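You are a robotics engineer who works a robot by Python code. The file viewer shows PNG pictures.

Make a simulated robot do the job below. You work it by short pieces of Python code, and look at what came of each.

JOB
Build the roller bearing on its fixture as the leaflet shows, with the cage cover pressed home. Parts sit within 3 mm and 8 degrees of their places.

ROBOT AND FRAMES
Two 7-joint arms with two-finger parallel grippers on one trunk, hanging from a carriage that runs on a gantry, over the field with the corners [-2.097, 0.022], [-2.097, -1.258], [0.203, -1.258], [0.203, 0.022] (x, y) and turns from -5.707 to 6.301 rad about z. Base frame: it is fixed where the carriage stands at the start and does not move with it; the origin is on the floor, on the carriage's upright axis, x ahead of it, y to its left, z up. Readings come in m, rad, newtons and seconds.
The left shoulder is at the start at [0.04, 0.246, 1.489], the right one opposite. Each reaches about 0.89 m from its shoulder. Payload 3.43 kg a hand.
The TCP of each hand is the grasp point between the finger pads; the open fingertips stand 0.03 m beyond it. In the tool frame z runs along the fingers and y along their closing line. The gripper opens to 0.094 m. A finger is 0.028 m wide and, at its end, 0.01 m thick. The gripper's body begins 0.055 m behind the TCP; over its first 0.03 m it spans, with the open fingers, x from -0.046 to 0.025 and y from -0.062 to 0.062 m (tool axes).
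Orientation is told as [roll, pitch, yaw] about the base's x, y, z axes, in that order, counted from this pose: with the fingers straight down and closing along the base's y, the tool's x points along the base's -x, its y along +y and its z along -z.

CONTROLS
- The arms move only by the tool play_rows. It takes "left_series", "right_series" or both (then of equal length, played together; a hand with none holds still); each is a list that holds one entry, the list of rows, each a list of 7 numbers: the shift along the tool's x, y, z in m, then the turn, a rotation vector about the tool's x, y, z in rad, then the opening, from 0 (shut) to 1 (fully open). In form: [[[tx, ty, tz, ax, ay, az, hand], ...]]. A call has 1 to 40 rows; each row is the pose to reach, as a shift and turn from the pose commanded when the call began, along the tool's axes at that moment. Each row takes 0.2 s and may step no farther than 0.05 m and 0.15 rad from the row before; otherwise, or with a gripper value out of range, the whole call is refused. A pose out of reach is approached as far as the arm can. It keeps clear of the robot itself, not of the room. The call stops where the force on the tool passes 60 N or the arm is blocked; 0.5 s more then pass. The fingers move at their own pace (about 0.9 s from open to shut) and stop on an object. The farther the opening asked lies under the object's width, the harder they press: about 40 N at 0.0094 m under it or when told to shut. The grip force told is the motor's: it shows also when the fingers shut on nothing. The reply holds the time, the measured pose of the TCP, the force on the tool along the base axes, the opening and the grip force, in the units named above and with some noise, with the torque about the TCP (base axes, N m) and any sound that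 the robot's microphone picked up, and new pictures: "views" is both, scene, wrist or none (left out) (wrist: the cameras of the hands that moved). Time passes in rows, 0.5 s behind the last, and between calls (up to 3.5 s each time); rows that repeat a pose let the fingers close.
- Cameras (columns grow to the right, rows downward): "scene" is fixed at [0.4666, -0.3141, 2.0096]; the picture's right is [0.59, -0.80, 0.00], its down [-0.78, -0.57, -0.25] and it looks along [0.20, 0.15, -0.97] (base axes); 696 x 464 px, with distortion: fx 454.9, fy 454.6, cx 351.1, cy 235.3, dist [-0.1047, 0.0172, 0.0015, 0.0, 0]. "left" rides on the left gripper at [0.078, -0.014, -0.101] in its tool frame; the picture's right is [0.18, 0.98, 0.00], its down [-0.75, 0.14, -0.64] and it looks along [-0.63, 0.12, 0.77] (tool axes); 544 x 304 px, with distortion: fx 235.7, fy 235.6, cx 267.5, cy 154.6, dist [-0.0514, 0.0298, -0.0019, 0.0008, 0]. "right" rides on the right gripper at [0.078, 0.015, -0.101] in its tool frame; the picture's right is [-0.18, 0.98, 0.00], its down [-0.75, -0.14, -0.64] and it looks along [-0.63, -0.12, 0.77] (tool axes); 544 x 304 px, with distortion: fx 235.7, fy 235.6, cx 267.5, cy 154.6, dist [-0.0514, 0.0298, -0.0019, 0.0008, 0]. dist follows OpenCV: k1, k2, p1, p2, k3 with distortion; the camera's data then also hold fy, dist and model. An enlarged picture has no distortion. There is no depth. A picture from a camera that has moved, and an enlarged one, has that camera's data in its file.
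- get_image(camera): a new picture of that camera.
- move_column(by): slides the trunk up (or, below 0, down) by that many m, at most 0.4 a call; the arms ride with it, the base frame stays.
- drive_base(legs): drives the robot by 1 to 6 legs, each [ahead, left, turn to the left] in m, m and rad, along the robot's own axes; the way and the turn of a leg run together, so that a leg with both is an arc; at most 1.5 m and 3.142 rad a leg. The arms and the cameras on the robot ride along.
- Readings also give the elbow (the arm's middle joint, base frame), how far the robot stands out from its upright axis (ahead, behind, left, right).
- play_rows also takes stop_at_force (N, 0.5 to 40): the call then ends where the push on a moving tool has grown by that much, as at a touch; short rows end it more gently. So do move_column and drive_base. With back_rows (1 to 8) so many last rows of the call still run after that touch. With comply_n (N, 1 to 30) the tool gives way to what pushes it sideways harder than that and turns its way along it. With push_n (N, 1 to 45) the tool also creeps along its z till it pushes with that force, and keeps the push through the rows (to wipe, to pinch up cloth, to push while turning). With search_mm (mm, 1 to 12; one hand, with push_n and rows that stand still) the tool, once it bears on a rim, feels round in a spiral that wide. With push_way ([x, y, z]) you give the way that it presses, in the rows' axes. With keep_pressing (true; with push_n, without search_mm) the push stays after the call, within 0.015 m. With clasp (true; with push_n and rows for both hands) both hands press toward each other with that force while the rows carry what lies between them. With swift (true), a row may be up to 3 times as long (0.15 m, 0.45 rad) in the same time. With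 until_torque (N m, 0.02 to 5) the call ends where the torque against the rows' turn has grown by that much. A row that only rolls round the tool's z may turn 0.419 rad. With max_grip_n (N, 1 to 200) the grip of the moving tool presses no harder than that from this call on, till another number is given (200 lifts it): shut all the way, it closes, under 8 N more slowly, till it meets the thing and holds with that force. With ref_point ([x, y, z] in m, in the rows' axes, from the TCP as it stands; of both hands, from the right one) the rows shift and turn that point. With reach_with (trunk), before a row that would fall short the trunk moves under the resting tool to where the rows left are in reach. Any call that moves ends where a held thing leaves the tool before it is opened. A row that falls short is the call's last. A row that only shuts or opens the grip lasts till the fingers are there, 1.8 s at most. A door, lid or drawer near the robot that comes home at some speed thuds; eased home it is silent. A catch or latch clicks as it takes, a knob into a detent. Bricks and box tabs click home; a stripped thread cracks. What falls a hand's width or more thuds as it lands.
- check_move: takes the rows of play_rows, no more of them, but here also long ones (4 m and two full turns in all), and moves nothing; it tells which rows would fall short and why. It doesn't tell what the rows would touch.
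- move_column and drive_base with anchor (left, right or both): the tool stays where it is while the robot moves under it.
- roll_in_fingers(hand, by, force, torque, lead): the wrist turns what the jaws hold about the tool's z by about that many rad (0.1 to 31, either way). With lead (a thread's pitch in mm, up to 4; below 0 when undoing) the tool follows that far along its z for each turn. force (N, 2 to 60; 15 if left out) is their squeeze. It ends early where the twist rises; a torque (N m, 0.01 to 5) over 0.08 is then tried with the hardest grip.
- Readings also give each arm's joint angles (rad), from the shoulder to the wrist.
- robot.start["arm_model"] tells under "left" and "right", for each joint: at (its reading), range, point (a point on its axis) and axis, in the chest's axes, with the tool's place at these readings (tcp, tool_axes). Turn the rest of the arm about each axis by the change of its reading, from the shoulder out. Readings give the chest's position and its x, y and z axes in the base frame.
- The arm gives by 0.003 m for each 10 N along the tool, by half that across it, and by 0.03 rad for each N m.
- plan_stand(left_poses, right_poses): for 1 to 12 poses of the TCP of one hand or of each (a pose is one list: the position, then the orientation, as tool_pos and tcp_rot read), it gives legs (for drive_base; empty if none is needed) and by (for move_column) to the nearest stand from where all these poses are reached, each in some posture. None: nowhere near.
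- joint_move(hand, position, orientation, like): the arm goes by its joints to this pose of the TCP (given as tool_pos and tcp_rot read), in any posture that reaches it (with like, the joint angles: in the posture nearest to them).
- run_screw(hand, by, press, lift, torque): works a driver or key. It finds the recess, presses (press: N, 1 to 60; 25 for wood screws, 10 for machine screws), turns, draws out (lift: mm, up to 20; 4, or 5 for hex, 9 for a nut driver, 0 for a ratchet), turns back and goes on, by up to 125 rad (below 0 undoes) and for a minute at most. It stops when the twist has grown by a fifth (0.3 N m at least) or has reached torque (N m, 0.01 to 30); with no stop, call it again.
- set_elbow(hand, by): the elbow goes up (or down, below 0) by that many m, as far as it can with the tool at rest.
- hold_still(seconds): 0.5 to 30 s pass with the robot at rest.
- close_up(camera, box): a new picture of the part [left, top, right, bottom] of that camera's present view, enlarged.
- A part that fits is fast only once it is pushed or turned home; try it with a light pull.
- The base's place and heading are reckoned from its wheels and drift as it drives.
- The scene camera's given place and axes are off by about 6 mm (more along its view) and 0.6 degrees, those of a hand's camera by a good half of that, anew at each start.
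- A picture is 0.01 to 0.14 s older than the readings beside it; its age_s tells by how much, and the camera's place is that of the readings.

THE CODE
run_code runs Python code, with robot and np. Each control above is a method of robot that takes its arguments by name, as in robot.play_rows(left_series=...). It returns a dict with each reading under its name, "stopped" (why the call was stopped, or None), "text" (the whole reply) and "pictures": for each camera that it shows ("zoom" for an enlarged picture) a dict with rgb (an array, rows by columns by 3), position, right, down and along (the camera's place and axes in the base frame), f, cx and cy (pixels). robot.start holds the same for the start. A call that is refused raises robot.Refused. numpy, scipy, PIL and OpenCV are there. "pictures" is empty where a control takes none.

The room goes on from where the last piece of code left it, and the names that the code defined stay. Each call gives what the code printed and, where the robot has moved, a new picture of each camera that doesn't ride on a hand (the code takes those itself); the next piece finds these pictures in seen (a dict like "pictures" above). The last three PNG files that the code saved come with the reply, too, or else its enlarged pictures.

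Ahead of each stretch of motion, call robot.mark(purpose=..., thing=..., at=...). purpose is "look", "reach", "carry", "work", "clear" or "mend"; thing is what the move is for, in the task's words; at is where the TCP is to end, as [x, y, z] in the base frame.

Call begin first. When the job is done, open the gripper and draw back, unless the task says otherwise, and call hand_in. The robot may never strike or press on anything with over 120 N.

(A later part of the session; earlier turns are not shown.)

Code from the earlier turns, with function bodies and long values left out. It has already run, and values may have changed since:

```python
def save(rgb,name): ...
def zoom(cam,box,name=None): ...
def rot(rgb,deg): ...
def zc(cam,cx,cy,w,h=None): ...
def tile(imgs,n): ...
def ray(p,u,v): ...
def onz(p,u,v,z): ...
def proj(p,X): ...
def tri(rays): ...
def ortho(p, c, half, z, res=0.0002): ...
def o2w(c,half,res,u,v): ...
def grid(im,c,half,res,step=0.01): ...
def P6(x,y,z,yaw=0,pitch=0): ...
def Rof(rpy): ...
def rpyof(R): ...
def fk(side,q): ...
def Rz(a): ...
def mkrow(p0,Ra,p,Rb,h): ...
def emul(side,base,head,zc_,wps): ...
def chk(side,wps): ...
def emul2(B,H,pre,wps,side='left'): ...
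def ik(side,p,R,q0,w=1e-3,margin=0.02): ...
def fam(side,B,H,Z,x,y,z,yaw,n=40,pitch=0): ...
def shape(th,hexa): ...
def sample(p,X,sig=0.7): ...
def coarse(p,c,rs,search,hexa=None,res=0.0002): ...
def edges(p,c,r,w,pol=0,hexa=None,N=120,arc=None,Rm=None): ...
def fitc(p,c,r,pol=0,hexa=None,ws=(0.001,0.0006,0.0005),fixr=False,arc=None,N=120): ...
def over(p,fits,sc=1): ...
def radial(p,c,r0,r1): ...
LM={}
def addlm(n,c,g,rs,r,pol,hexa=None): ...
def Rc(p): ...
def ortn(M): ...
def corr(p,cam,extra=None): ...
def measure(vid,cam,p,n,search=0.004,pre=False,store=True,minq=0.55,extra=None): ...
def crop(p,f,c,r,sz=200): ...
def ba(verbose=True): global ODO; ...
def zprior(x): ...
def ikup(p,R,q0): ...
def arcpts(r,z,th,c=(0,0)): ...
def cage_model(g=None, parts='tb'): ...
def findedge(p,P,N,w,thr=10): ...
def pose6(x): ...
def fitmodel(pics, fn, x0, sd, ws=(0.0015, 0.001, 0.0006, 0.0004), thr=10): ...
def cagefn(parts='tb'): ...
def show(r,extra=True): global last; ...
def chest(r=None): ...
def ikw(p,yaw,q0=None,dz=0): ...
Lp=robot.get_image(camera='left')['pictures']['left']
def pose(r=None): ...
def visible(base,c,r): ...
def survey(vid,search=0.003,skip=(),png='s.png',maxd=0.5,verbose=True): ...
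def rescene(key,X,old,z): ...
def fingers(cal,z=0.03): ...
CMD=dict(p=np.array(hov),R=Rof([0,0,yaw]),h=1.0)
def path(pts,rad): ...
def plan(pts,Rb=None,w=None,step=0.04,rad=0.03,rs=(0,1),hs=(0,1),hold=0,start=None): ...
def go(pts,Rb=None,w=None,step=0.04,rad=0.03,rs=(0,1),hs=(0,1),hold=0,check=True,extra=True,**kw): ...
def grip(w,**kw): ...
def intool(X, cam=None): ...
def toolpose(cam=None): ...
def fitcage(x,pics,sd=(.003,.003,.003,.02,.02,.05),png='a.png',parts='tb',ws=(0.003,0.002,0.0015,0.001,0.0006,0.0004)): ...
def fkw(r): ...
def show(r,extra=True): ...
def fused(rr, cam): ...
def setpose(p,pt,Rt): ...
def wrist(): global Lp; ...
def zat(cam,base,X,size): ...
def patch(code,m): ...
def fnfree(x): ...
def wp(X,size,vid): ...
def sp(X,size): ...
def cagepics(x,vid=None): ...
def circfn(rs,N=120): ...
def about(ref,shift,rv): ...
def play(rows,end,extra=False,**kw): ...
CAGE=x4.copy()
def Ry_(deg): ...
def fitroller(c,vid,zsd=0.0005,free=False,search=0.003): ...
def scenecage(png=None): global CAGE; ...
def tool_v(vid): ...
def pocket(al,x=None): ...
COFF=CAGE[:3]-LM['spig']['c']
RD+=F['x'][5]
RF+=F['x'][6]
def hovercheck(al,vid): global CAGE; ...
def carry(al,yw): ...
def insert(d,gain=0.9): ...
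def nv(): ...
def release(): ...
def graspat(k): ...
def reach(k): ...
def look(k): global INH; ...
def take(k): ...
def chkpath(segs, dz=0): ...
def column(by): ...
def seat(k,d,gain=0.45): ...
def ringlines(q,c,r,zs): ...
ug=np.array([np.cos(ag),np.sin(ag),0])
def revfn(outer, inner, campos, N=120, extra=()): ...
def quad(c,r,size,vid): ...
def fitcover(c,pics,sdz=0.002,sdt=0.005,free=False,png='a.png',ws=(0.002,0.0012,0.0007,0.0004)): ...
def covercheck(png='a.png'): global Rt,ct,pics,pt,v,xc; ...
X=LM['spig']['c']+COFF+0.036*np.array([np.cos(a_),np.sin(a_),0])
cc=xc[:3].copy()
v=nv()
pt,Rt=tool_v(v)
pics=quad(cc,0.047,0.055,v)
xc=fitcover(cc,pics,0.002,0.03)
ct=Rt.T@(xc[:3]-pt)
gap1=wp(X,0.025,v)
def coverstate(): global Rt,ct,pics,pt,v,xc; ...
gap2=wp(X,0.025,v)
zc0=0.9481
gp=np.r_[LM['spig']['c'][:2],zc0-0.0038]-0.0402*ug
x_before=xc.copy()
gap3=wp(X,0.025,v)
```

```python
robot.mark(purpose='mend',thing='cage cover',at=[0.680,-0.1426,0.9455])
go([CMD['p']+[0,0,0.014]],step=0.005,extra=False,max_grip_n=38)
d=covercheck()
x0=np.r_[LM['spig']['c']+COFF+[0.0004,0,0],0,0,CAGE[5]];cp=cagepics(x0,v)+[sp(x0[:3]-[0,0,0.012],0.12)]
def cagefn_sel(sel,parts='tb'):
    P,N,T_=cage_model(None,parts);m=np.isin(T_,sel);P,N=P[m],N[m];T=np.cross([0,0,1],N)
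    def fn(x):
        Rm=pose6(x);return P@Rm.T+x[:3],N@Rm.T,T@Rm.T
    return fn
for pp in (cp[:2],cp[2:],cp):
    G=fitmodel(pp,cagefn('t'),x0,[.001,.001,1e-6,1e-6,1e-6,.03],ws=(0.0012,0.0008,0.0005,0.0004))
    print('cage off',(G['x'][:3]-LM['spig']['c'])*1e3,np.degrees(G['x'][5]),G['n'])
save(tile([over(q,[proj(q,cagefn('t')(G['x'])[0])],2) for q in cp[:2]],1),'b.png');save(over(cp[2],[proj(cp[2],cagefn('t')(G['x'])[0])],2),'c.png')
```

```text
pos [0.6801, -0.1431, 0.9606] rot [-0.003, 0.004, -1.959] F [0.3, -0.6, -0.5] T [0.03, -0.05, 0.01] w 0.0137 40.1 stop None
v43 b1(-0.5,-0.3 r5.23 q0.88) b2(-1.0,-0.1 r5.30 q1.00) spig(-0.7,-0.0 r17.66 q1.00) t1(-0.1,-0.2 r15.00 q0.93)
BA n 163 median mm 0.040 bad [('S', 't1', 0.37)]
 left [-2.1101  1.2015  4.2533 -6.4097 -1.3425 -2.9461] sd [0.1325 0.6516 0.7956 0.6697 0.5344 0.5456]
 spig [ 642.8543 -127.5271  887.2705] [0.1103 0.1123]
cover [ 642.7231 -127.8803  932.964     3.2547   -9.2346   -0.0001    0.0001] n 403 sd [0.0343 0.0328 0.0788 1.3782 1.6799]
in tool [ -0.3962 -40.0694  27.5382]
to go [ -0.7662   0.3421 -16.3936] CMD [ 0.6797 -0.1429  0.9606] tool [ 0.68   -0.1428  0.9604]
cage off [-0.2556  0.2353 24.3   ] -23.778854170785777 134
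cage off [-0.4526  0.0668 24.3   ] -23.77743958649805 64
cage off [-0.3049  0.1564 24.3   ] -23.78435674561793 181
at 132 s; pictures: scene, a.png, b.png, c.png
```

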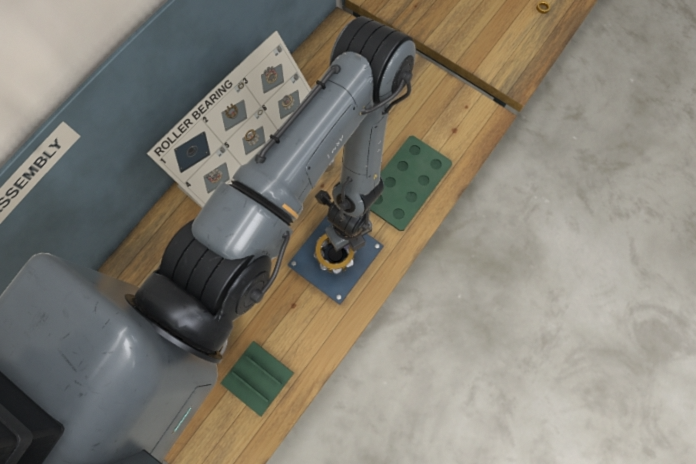

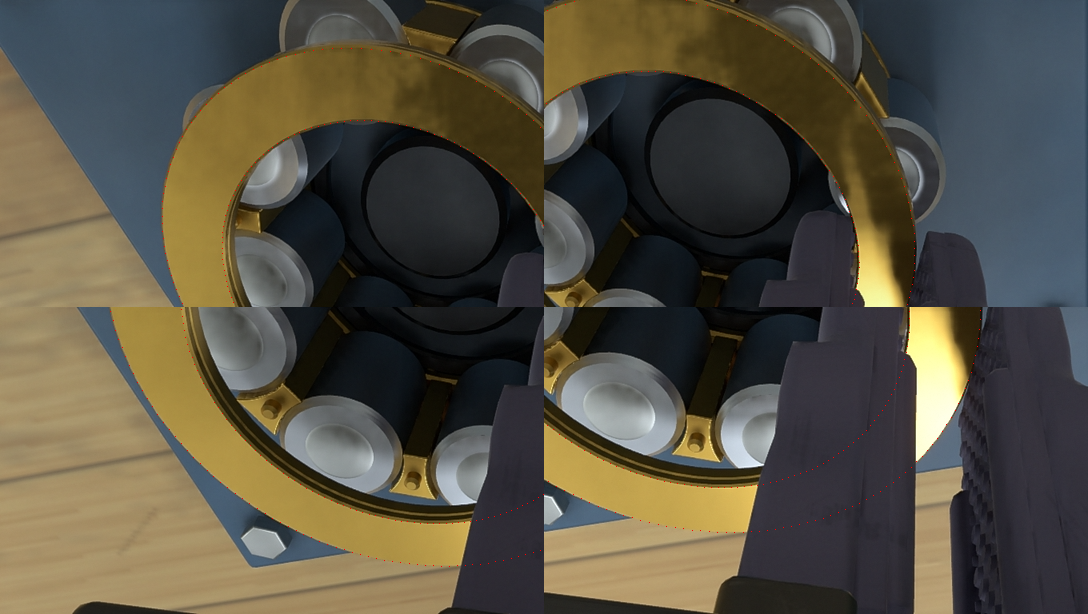

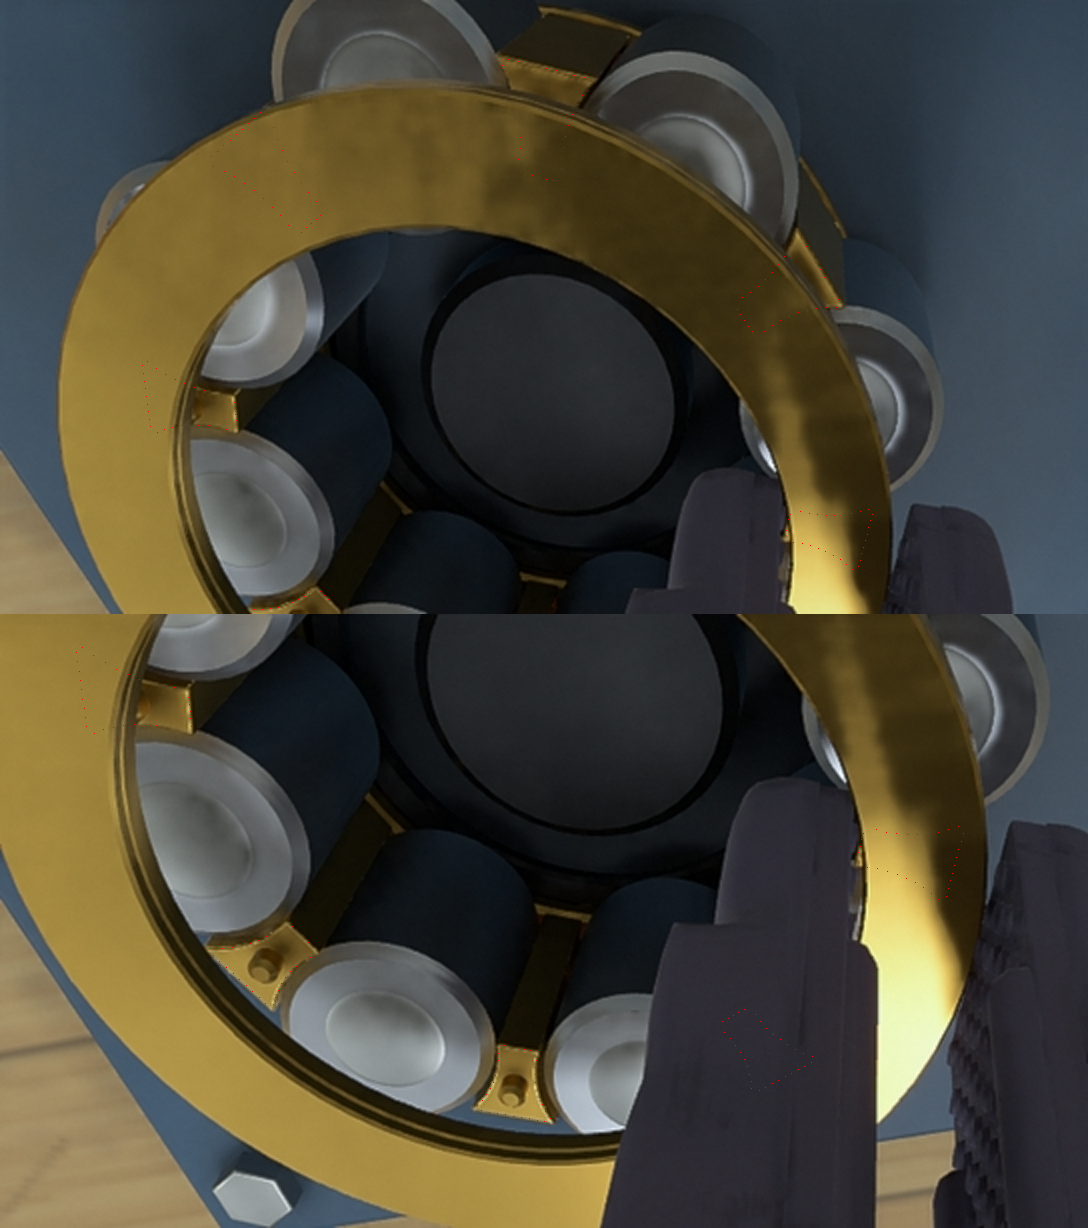

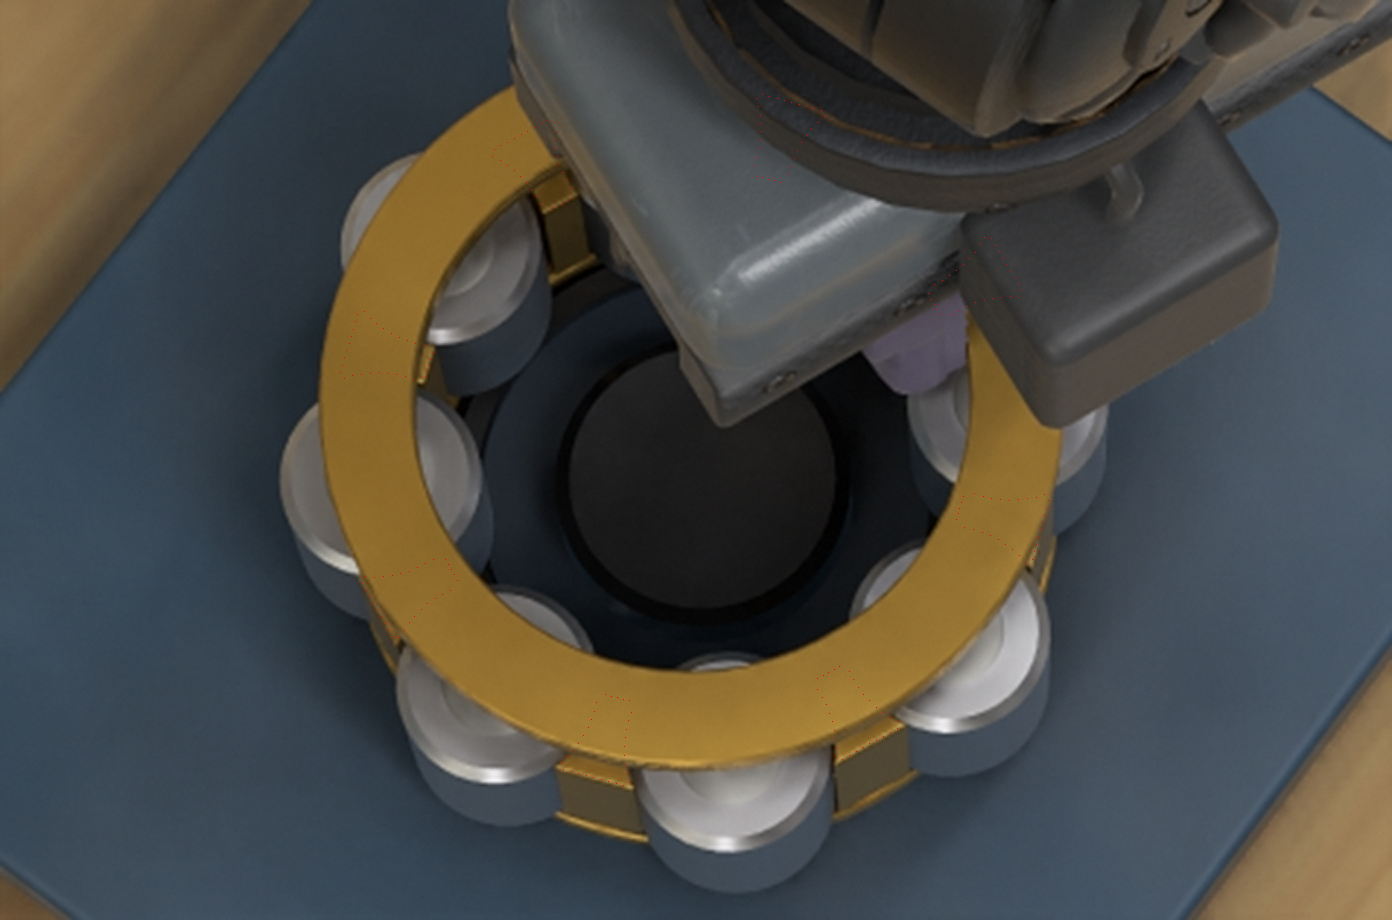

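```python
CAGE=G['x'];COFF[:2]=(CAGE[:3]-LM['spig']['c'])[:2]
p=CMD['p']+[-0.0002,0.0004,0]
go([p-[0,0,0.003],p-[0,0,0.0158]],step=0.003,rad=0.001,stop_at_force=5,extra=False)
d=covercheck()
```

```text
pos [0.6806, -0.1422, 0.9452] rot [-0.007, 0.003, -1.957] F [-0.7, -0.5, 3.4] T [0.0, 0.1, 0.02] w 0.0137 39.9 stop None
v44 b1(-0.1,0.1 r5.23 q0.89) b2(-0.2,0.1 r5.31 q0.99) spig(-0.2,0.2 r17.61 q1.00) t1(0.1,0.2 r14.96 q0.93)
BA n 167 median mm 0.040 bad [('S', 't1', 0.37)]
 left [-2.1086  1.203   4.2643 -6.4167 -1.3486 -2.9524] sd [0.1314 0.6516 0.7953 0.6672 0.5315 0.5435]
 spig [ 642.8472 -127.5236  887.2705] [0.1093 0.1115]
cover [ 643.0555 -127.481   918.2496    2.8503   -6.1226   -0.0001    0.0001] n 398 sd [0.0363 0.0341 0.0957 1.407  1.8177]
in tool [ -0.2929 -40.0739  27.4589]
to go [-0.5132  0.1137 -1.6791] CMD [ 0.6795 -0.1425  0.9448] tool [ 0.6804 -0.1425  0.9454]
at 134 s; pictures: scene, a.png
```

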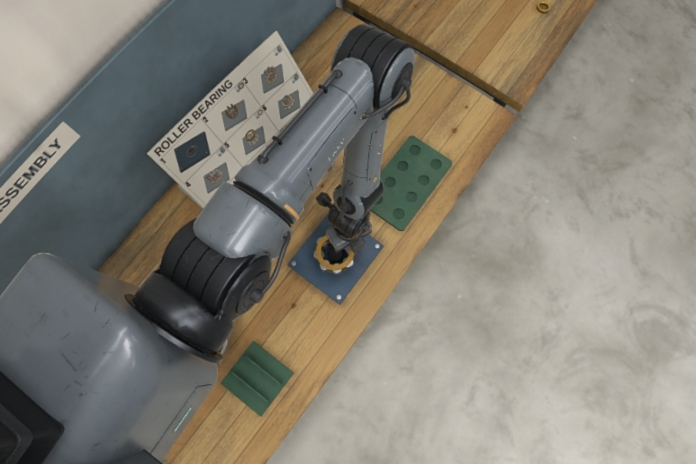

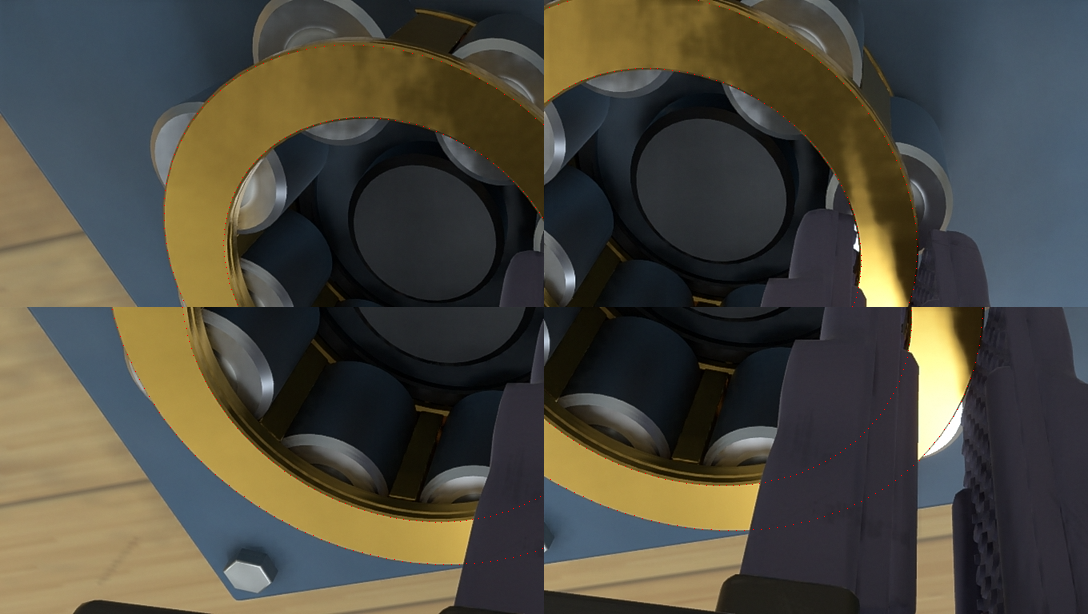

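```python
cc=xc[:3].copy();tp=CMD['p'].copy();tp[:2]+=(cc-pt)[:2];ztouch=0.949
robot.mark(purpose='work',thing='cage cover',at=[float(tp[0]),float(tp[1]),0.9478])
h=0.022/0.094
play([[0,0,-0.0005,0,0,0,0],[0,0,-0.0005,0,0,0,h]],dict(p=CMD['p']+[0,0,0.0005],R=CMD['R'],h=h))
go([np.r_[CMD['p'][:2],ztouch+0.008],np.r_[tp[:2],ztouch+0.008],np.r_[tp[:2],ztouch+0.002]],w=0.075,step=0.012,rad=0.003,hs=(0.25,0.75),extra=False)
coverstate()
assert np.linalg.norm(ct[:2])<0.002 and np.linalg.norm((LM['spig']['c']+COFF-xc[:3])[:2])<0.001
play([[0,0,0,0,0,0,CMD['h']]]*8,dict(CMD),push_n=42)
coverstate()
gap2=wp(X,0.025,v);save(tile([gap1['rgb'],gap2['rgb'],Lp['rgb']],2),'b.png')
```

```text
pos [0.6818, -0.1432, 0.9439] rot [-0.001, -0.002, -1.956] F [-0.1, 0.0, -0.2] T [0.02, 0.02, 0.0] w 0.0219 0.0 stop None
pos [0.6436, -0.1281, 0.9499] rot [-0.001, -0.002, -1.956] F [-0.4, -0.2, -0.4] T [-0.02, -0.01, -0.02] w 0.0747 0.0 stop None
BA n 170 median mm 0.039 bad [('S', 't1', 0.37)]
 left [-2.1039  1.2009  4.2594 -6.4384 -1.3711 -2.9572] sd [0.1305 0.6515 0.795  0.6652 0.529  0.5418]
 spig [ 642.848  -127.5265  887.2718] [0.1083 0.1106]
cover [ 642.8959 -127.6586  918.258     3.546    -0.5452   -0.0001    0.    ] n 433 sd [0.0244 0.0327 0.0757 1.4819 1.4515]
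in tool [ 0.2308  0.1865 32.3516] to go [-0.3528  0.2884 -1.6862] CMD [ 0.6422 -0.1275  0.951 ] [ 0.6427 -0.1278  0.9506]
pos [0.6437, -0.1282, 0.9475] rot [0.001, -0.002, -1.956] F [-4.0, 0.4, 43.5] T [-0.01, -0.08, 0.02] w 0.0746 0.0 stop None
  >> heard: snap
BA n 173 median mm 0.039 bad [('S', 't1', 0.37)]
 left [-2.1029  1.201   4.2442 -6.461  -1.3864 -2.9628] sd [0.1297 0.6514 0.7945 0.6633 0.5268 0.5403]
 spig [ 642.8543 -127.5292  887.2771] [0.1073 0.1097]
cover [ 642.5512 -127.6071  916.9642    1.8247   -0.0438   -0.        0.    ] n 435 sd [0.024  0.0326 0.0727 1.4464 1.4089]
in tool [-0.0916 -0.5953 30.9667] to go [-0.0018  0.2342 -0.3871] CMD [ 0.6422 -0.1275  0.9473] [ 0.6432 -0.1277  0.9479]
at 139 s; pictures: scene, a.png, b.png
```

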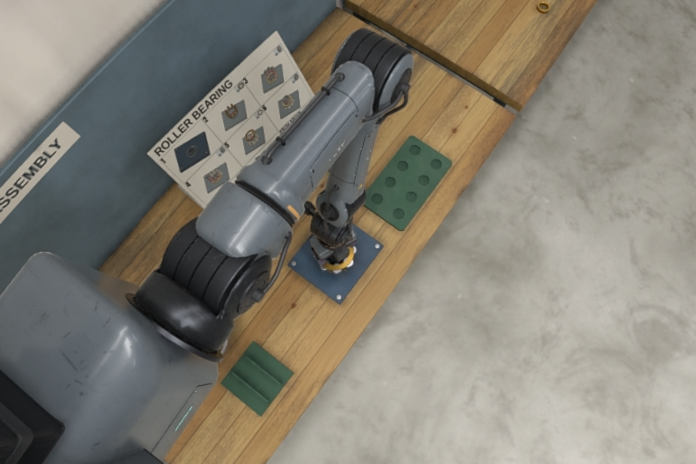

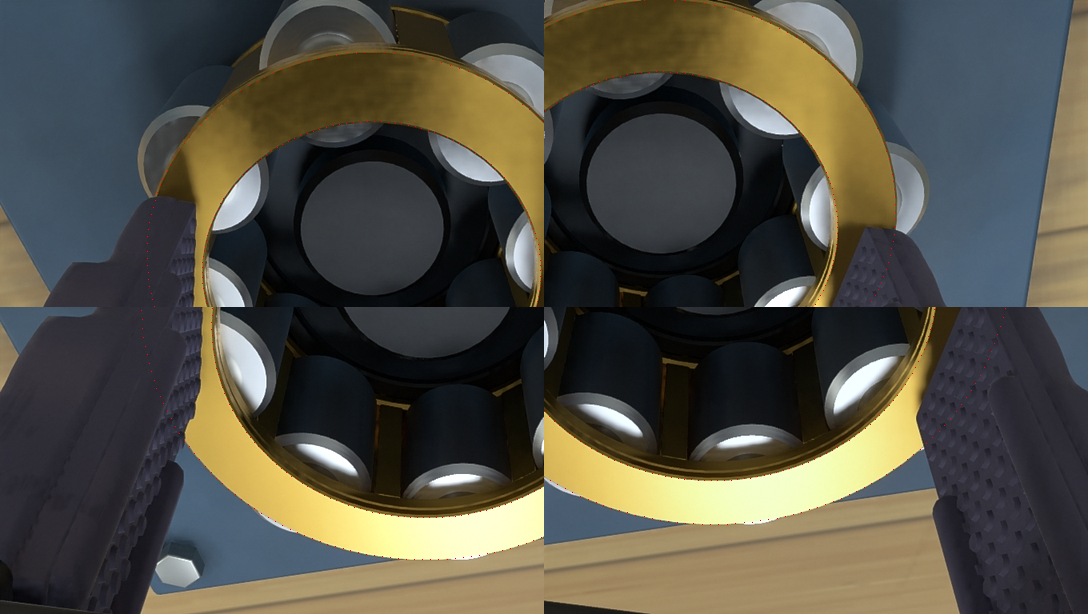

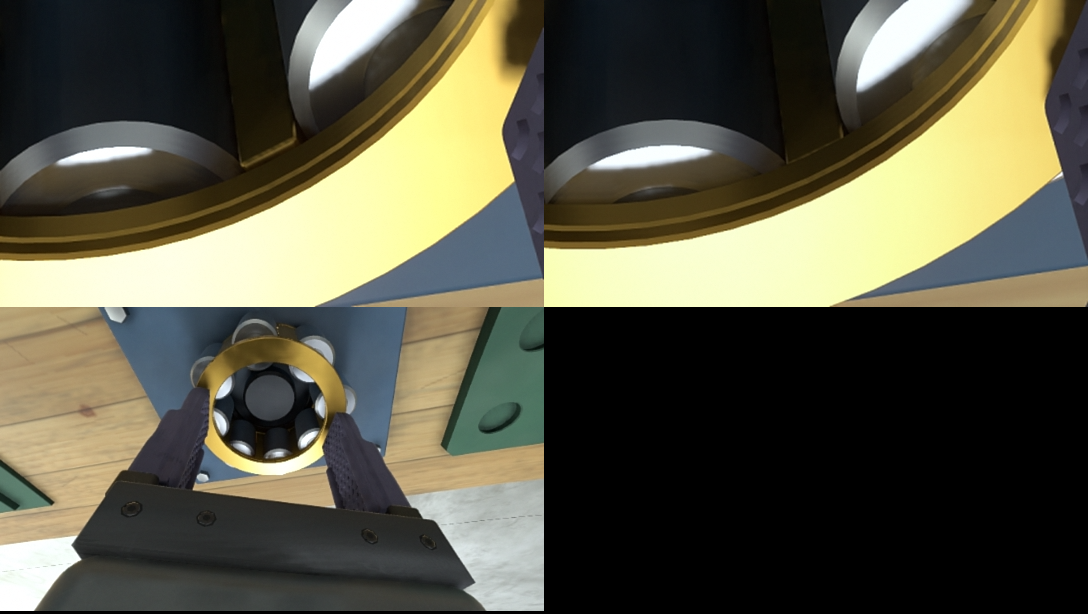

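```python
home=xc.copy();zc0=pt[2]
gp=np.r_[xc[:2],zc0-0.0038]-0.0401*ug
robot.mark(purpose='work',thing='cage cover',at=gp.tolist())
r=go([CMD['p']+[0,0,0.007]],step=0.005,extra=False)
pm=0.55*pose()[0]+0.45*fkw(last)[0];print(pm,CMD['p'])
assert pm[2]>zc0+0.003
CMD['p']=0.7*pm+0.3*CMD['p']
go([gp+[0,0,0.010],gp+[0,0,0.007]],w=0.024,step=0.01,rad=0.003,hs=(0,0.7),extra=False)
coverstate()
print((gp-pt)*1e3)
```

```text
pos [0.6437, -0.1282, 0.9475] rot [0.001, -0.002, -1.956] F [-1.2, 1.0, 18.1] T [0.0, -0.05, 0.01] w 0.0746 0.0 stop None
[ 0.6438 -0.1283  0.948 ] [ 0.6422 -0.1275  0.9543]
Traceback (most recent call last):
  File "code63", line 7, in <module>
    assert pm[2]>zc0+0.003
           ^^^^^^^^^^^^^^^
AssertionError
at 139 s; pictures: scene
```

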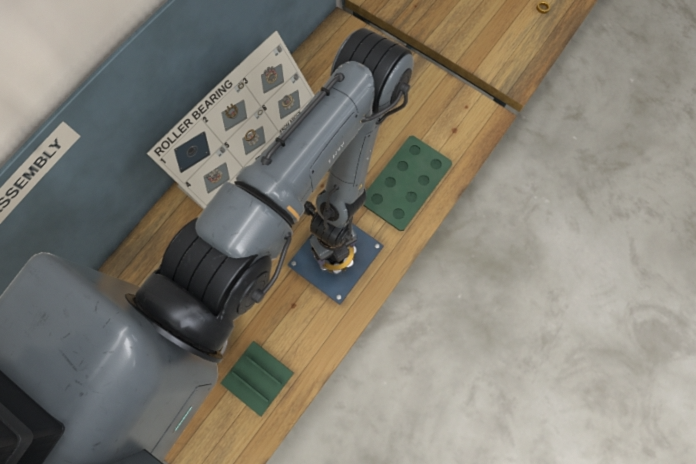

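```python
CMD['p']=np.array([0.6426,-0.1277,0.9429])
go([np.r_[CMD['p'][:2],zc0+0.008],gp+[0,0,0.011],gp+[0,0,0.007]],w=0.024,step=0.01,rad=0.003,hs=(0.25,0.8),extra=False)
coverstate()
print((gp-pt)*1e3)
```

```text
pos [0.6805, -0.1438, 0.9503] rot [0.001, 0.0, -1.956] F [0.1, 0.4, 0.0] T [0.02, -0.01, -0.02] w 0.0236 0.0 stop None
BA n 176 median mm 0.038 bad [('S', 't1', 0.37)]
 left [-2.0876  1.2161  4.1776 -6.4271 -1.4435 -2.9193] sd [0.1289 0.6514 0.7941 0.6618 0.525  0.5388]
 spig [ 642.8773 -127.5542  887.3489] [0.1065 0.1091]
cover [ 642.4862 -127.5659  917.3582    2.9985   -3.3118   -0.0001    0.    ] n 390 sd [0.03   0.0307 0.0809 1.442  1.763 ]
in tool [ -0.353  -40.7406  33.1308] to go [ 0.0862  0.1681 -0.7093] CMD [ 0.6796 -0.143   0.9511] [ 0.6804 -0.1426  0.9505]
[-0.7855 -0.3787 -6.3349]
at 141 s; pictures: scene, a.png
```

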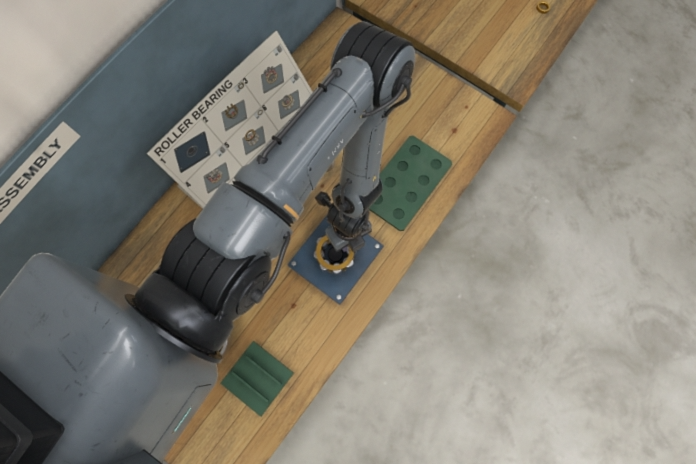

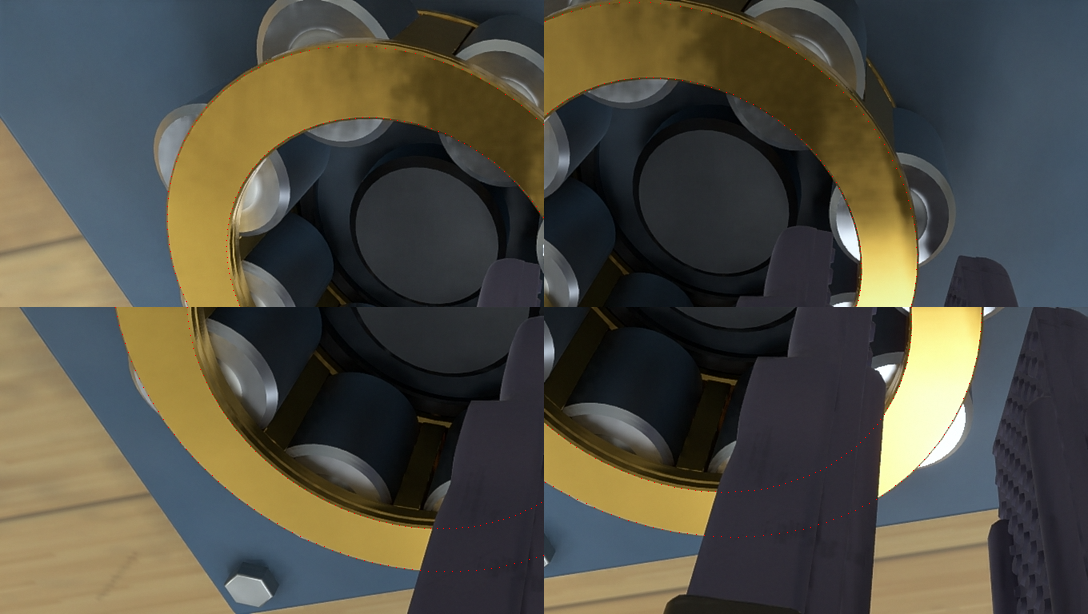

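```python
go([CMD['p']+[-0.0005,-0.0001,-0.0068]],step=0.003,extra=False)
grip(0,max_grip_n=15)
coverstate();x_before=xc.copy()
rows=[[0,0,-0.00015*(i+1),0,0,0,0] for i in range(12)]
play(rows,dict(CMD,p=CMD['p']+[0,0,0.0018]),stop_at_force=2.3)
coverstate();print('change',(xc-x_before)[:5]*1e3)
```

```text
pos [0.6804, -0.1421, 0.943] rot [0.001, 0.0, -1.956] F [-0.1, -0.2, -0.4] T [-0.02, 0.01, -0.03] w 0.0236 0.1 stop None
pos [0.6799, -0.1439, 0.9425] rot [-0.002, 0.001, -1.957] F [1.2, 0.7, 0.4] T [0.03, 0.06, -0.03] w 0.0141 12.3 stop None
BA n 180 median mm 0.038 bad [('S', 't1', 0.38)]
 left [-2.0701  1.216   4.1586 -6.4227 -1.4806 -2.8943] sd [0.1282 0.6514 0.7937 0.6603 0.5232 0.5374]
 spig [ 642.8822 -127.5728  887.3805] [0.1058 0.1085]
cover [ 642.6276 -127.5978  917.5534    4.8116   -5.0111   -0.0001    0.    ] n 397 sd [0.0371 0.0332 0.0937 1.3751 1.7577]
in tool [ -0.154  -40.0711  25.1966] to go [-0.0503  0.1814 -0.8729] CMD [ 0.6791 -0.1431  0.9443] [ 0.6799 -0.1426  0.9426]
pos [0.6803, -0.1442, 0.943] rot [-0.005, 0.002, -1.957] F [-0.8, 0.9, 1.3] T [0.0, -0.01, -0.05] w 0.0141 11.8 stop stopped in row 6 (left hand): the force on the tool changed by as much as was asked; the commanded pose now lies on the row's line, as far along as the tool got
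  >> heard: pop
BA n 184 median mm 0.037 bad [('S', 't1', 0.38)]
 left [-2.0586  1.2145  4.1335 -6.4069 -1.5164 -2.8609] sd [0.1275 0.6514 0.7935 0.659  0.5216 0.5362]
 spig [ 642.8942 -127.5894  887.4104] [0.1052 0.108 ]
cover [ 642.8966 -127.9566  918.3259    5.9805    6.4374   -0.        0.    ] n 398 sd [0.0356 0.0301 0.0888 1.3463 1.7211]
in tool [ -0.1924 -40.0531  25.0323] to go [-0.3073  0.5236 -1.6155] CMD [ 0.6791 -0.1431  0.9443] [ 0.6802 -0.143   0.9431]
change [ 0.269  -0.3588  0.7725  1.1689 11.4485]
at 146 s; pictures: scene, a.png
```

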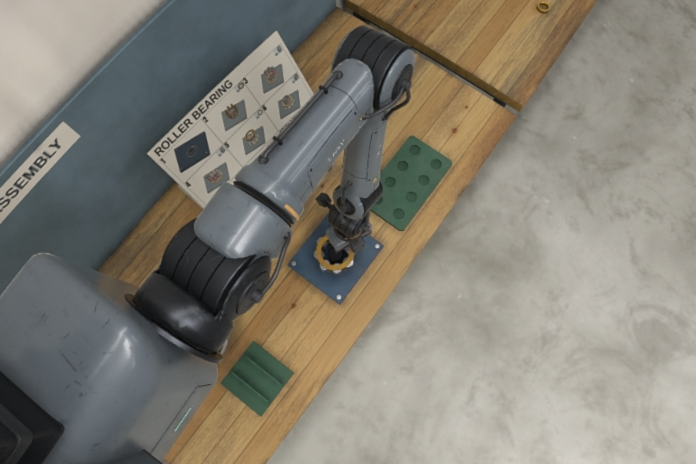

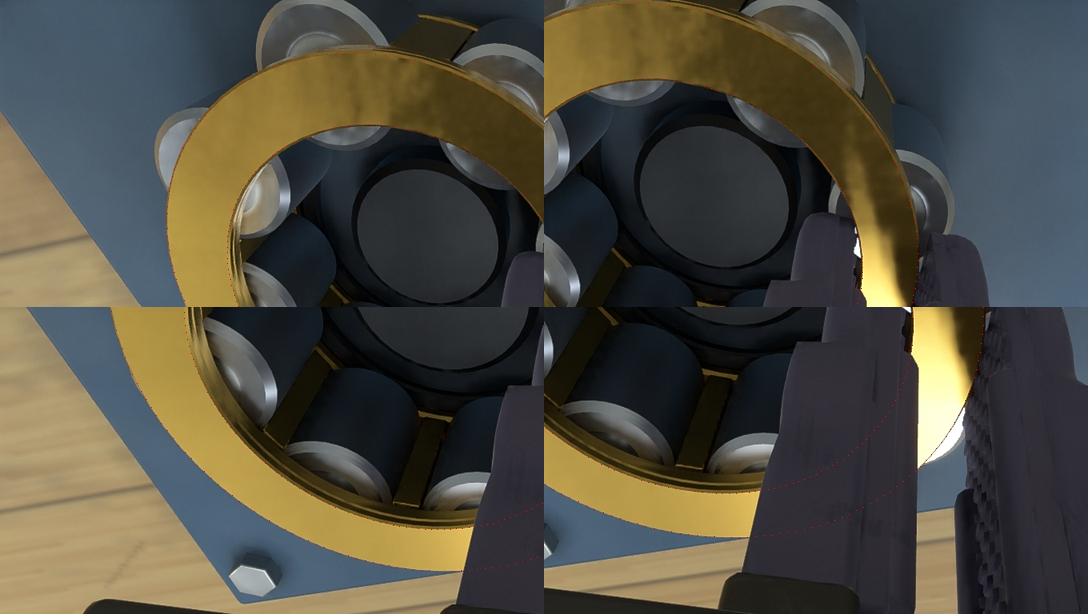

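```python
CMD['p']=np.array([0.6795,-0.1431,0.9431])
robot.mark(purpose='mend',thing='cage cover',at=[0.680,-0.1428,0.9435])
go([CMD['p']+[0,0,0.055]],step=0.015,extra=False,max_grip_n=38)
d=covercheck()
x0=np.r_[LM['spig']['c']+COFF,0,0,CAGE[5]];cp=cagepics(x0,v)+[sp(x0[:3]-[0,0,0.012],0.12)]
G=fitmodel(cp,cagefn('t'),x0,[.001,.001,1e-6,1e-6,1e-6,.03],ws=(0.0012,0.0008,0.0005,0.0004))
print('cage off',(G['x'][:3]-LM['spig']['c'])*1e3,np.degrees(G['x'][5]),G['n'])
CAGE=G['x'];COFF[:2]=(CAGE[:3]-LM['spig']['c'])[:2]
save(tile([over(q,[proj(q,cagefn('t')(G['x'])[0])],2) for q in cp[:2]],1),'b.png');save(over(cp[2],[proj(cp[2],cagefn('t')(G['x'])[0])],2),'c.png')
for al in range(0,360,45):
    c=pocket(al)-[0,0,0.0006];F=fitmodel([wp(c,0.035,v),sp(c,0.05)],circfn([(RD,0),(RF,0)]),np.r_[c,0,0],[.001,.001,.0007,.01,.01],ws=(0.0015,0.001,0.0006,0.0004))
    print(al,(F['x'][:3]-pocket(al))*1e3,F['x'][3:]*1e3,F['n'])
```

```text
pos [0.6809, -0.1432, 0.9971] rot [-0.003, 0.002, -1.957] F [-0.6, -0.5, -1.2] T [-0.01, -0.05, 0.0] w 0.0141 39.5 stop None
v50 b1(0.0,-0.9 r5.21 q0.86) t1(0.2,-0.9 r15.02 q0.88) t3(0.6,-1.0 r14.98 q0.92)
BA n 187 median mm 0.037 bad [('S', 't1', 0.37)]
 left [-2.0498  1.2144  4.1183 -6.4047 -1.5502 -2.8678] sd [0.1271 0.6513 0.7933 0.6519 0.5202 0.5339]
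 spig [ 642.8971 -127.5976  887.4312] [0.1047 0.1076]
cover [ 643.9903 -128.2428  972.9938   11.1892   -0.4494   -0.0001    0.0001] n 410 sd [0.0389 0.0352 0.0888 1.4033 1.7037]
in tool [ -0.2858 -40.0543  24.9255]
to go [ -1.3982   0.8016 -56.2626] CMD [ 0.6795 -0.1431  0.9981] tool [ 0.6813 -0.1432  0.9978]
cage off [-0.2296  0.0347 24.3   ] -23.728212042492125 339
0 [ 1.2674 -0.0291  0.3037] [4.36   0.4817] 167
45 [-0.0548 -0.2972 -0.3812] [ 0.4033 -0.0971] 190
90 [-0.0459  0.8261 -0.442 ] [-3.0009 -1.0362] 232
135 [ 0.4287 -0.4132 -0.1041] [1.2917 0.1852] 180
180 [ 0.6754 -0.0891 -0.2432] [ 1.9902 -3.1056] 358
225 [-0.135   0.1255 -0.2569] [-4.8025 -2.2368] 410
270 [ 0.0335 -0.4051 -0.3741] [ 6.0728 -3.8961] 279
315 [-0.2562  0.4686  0.0357] [ 3.5015 -0.4452] 167
at 147 s; pictures: scene, a.png, b.png, c.png
```

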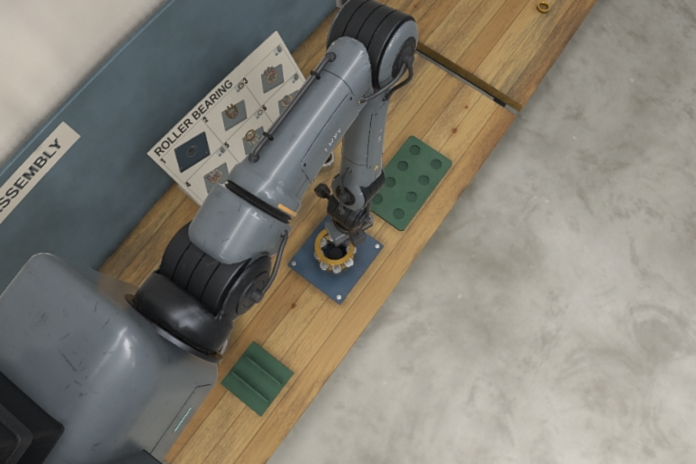

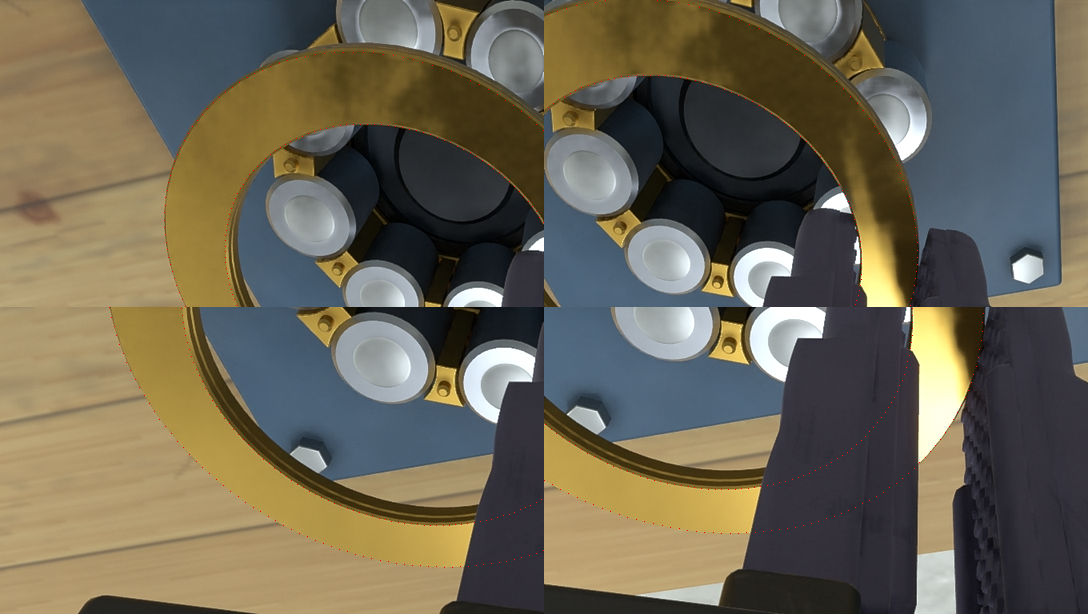

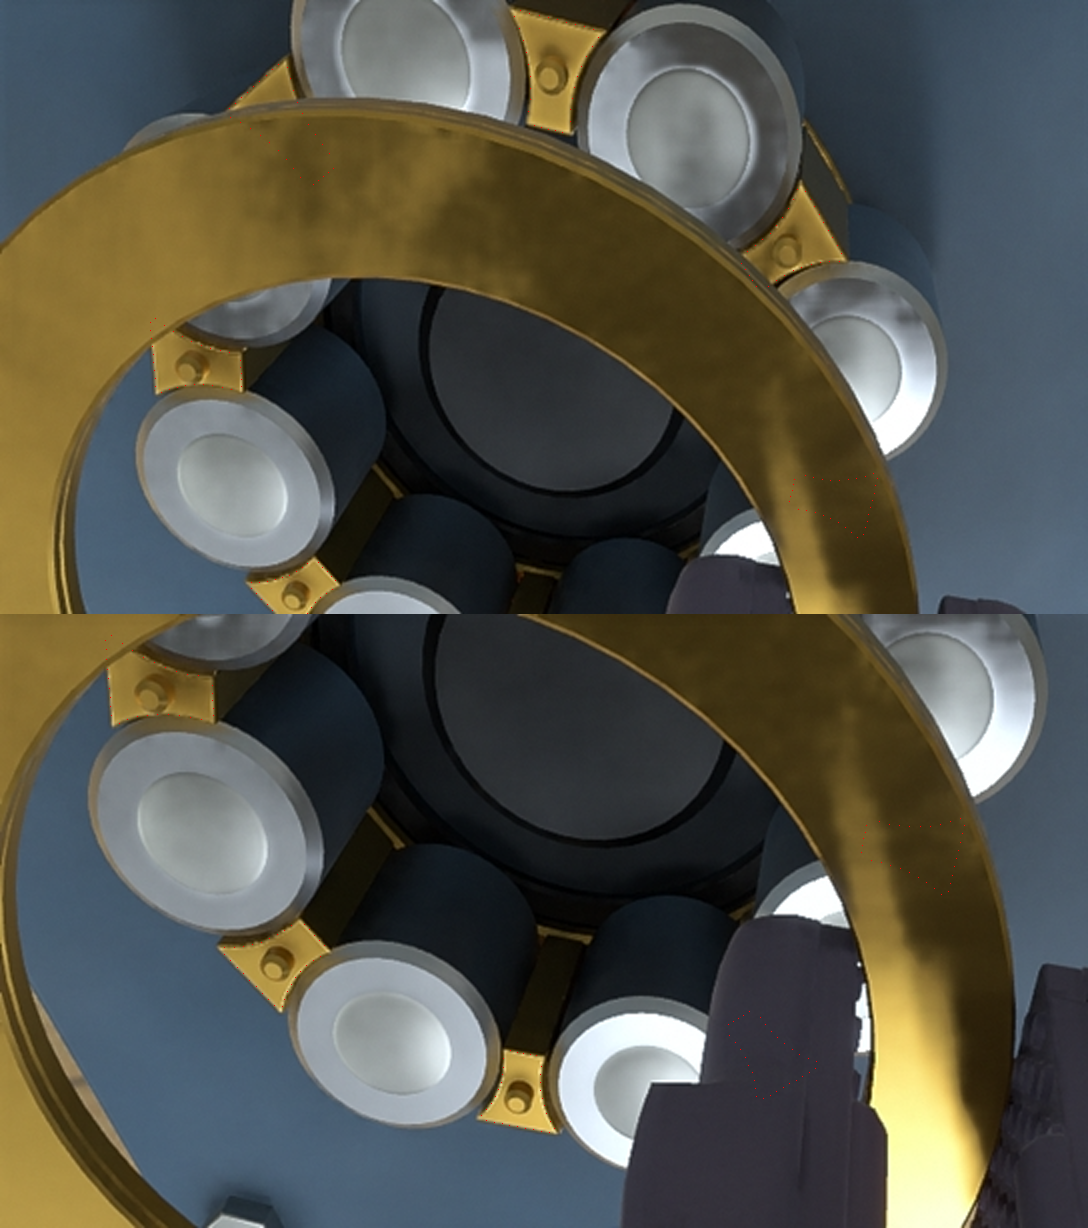

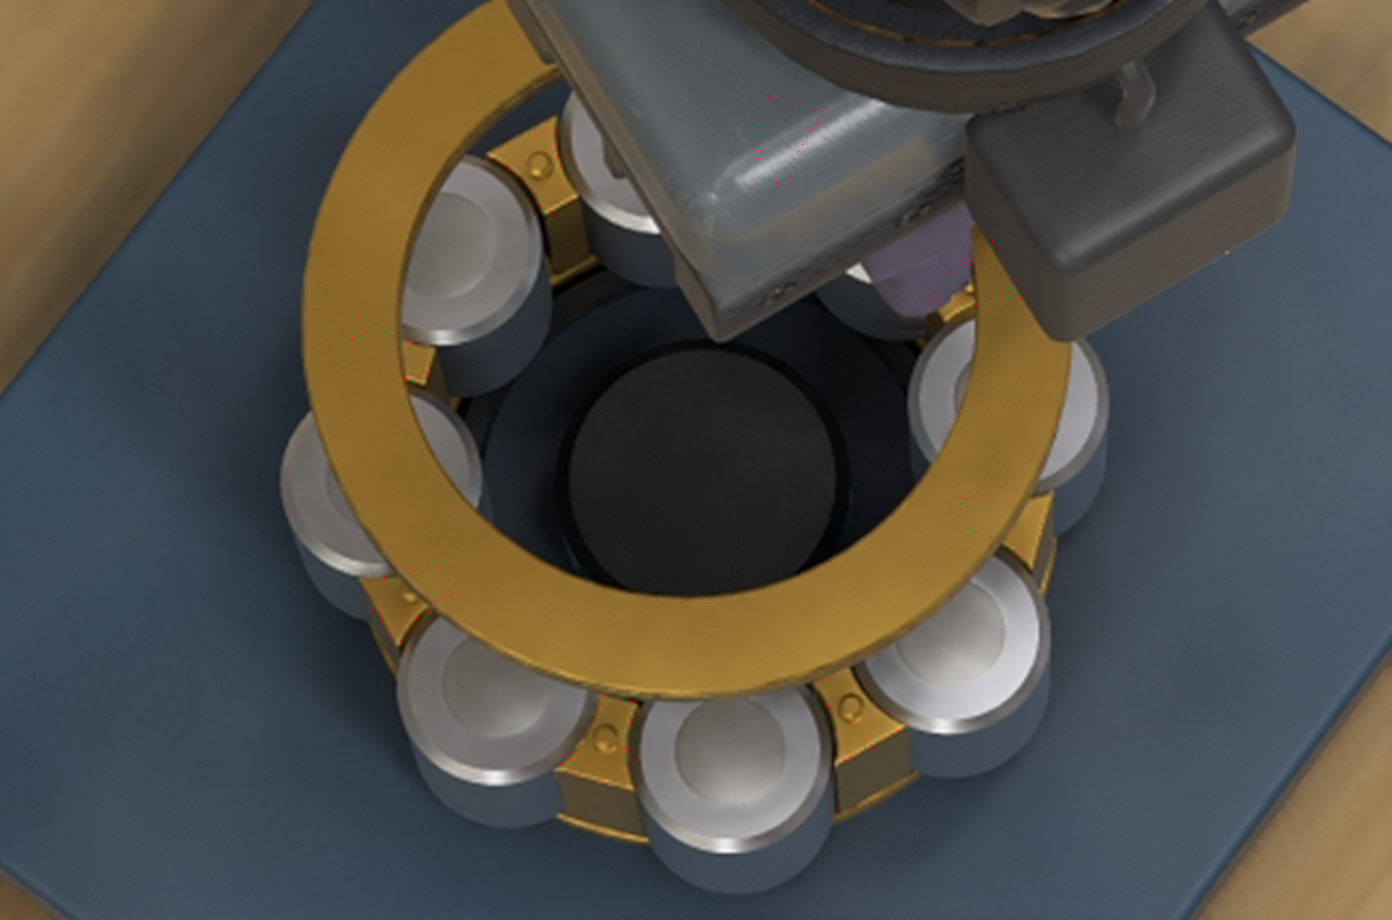

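```python
go([CMD['p']+[-0.0007,0.0004,-0.0515]],step=0.012,extra=False)
d=covercheck()
p=CMD['p']+np.r_[0.7*d[:2],0]
go([p-[0,0,0.0005],p+[0,0,d[2]+0.0002]],step=0.001,rad=0.0003,stop_at_force=5,extra=False)
d=covercheck()
```

```text
pos [0.6803, -0.1418, 0.9461] rot [-0.003, 0.002, -1.957] F [0.5, -0.3, -2.1] T [-0.02, -0.04, -0.03] w 0.0141 39.9 stop None
v51 b1(0.8,-0.5 r5.24 q0.89) b2(0.2,-0.4 r5.32 q0.99) spig(0.4,-0.2 r17.66 q1.00) t1(1.2,-0.5 r15.01 q0.89)
BA n 191 median mm 0.037 bad [('S', 't1', 0.38)]
 left [-2.0586  1.2159  4.1097 -6.4044 -1.5566 -2.8777] sd [0.1265 0.6513 0.7931 0.6508 0.5188 0.5329]
 spig [ 642.9055 -127.5923  887.4477] [0.1041 0.1071]
cover [ 642.6952 -127.3741  920.8716    6.6178   -0.0702   -0.0001    0.0001] n 404 sd [0.0363 0.0318 0.0885 1.3776 1.6823]
in tool [ -0.2354 -40.0595  24.9915]
to go [-0.0193 -0.1835 -4.1239] CMD [ 0.6788 -0.1427  0.9466] tool [ 0.6799 -0.1423  0.9457]
pos [0.6798, -0.1423, 0.9429] rot [-0.007, 0.003, -1.959] F [0.2, 0.1, 2.1] T [0.0, 0.05, 0.03] w 0.0141 39.3 stop None
v52 b1(0.3,0.2 r5.22 q0.89) b2(0.1,0.1 r5.32 q0.98) spig(0.2,0.2 r17.61 q1.00) t1(0.2,0.3 r14.93 q0.94)
BA n 195 median mm 0.036 bad [('S', 't1', 0.38)]
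 left [-2.0655  1.2169  4.1142 -6.3966 -1.5463 -2.8736] sd [0.1259 0.6512 0.7929 0.6498 0.5175 0.5319]
 spig [ 642.9058 -127.587   887.4443] [0.1035 0.1067]
cover [ 642.2248 -127.3699  918.4806    6.7434    4.422    -0.        0.    ] n 397 sd [0.0351 0.0313 0.0893 1.3526 1.7375]
in tool [ -0.2211 -40.0747  25.0436]
to go [ 0.4515 -0.1824 -1.7363] CMD [ 0.6788 -0.1428  0.9427] tool [ 0.6796 -0.1424  0.9432]
at 151 s; pictures: scene, a.png
```

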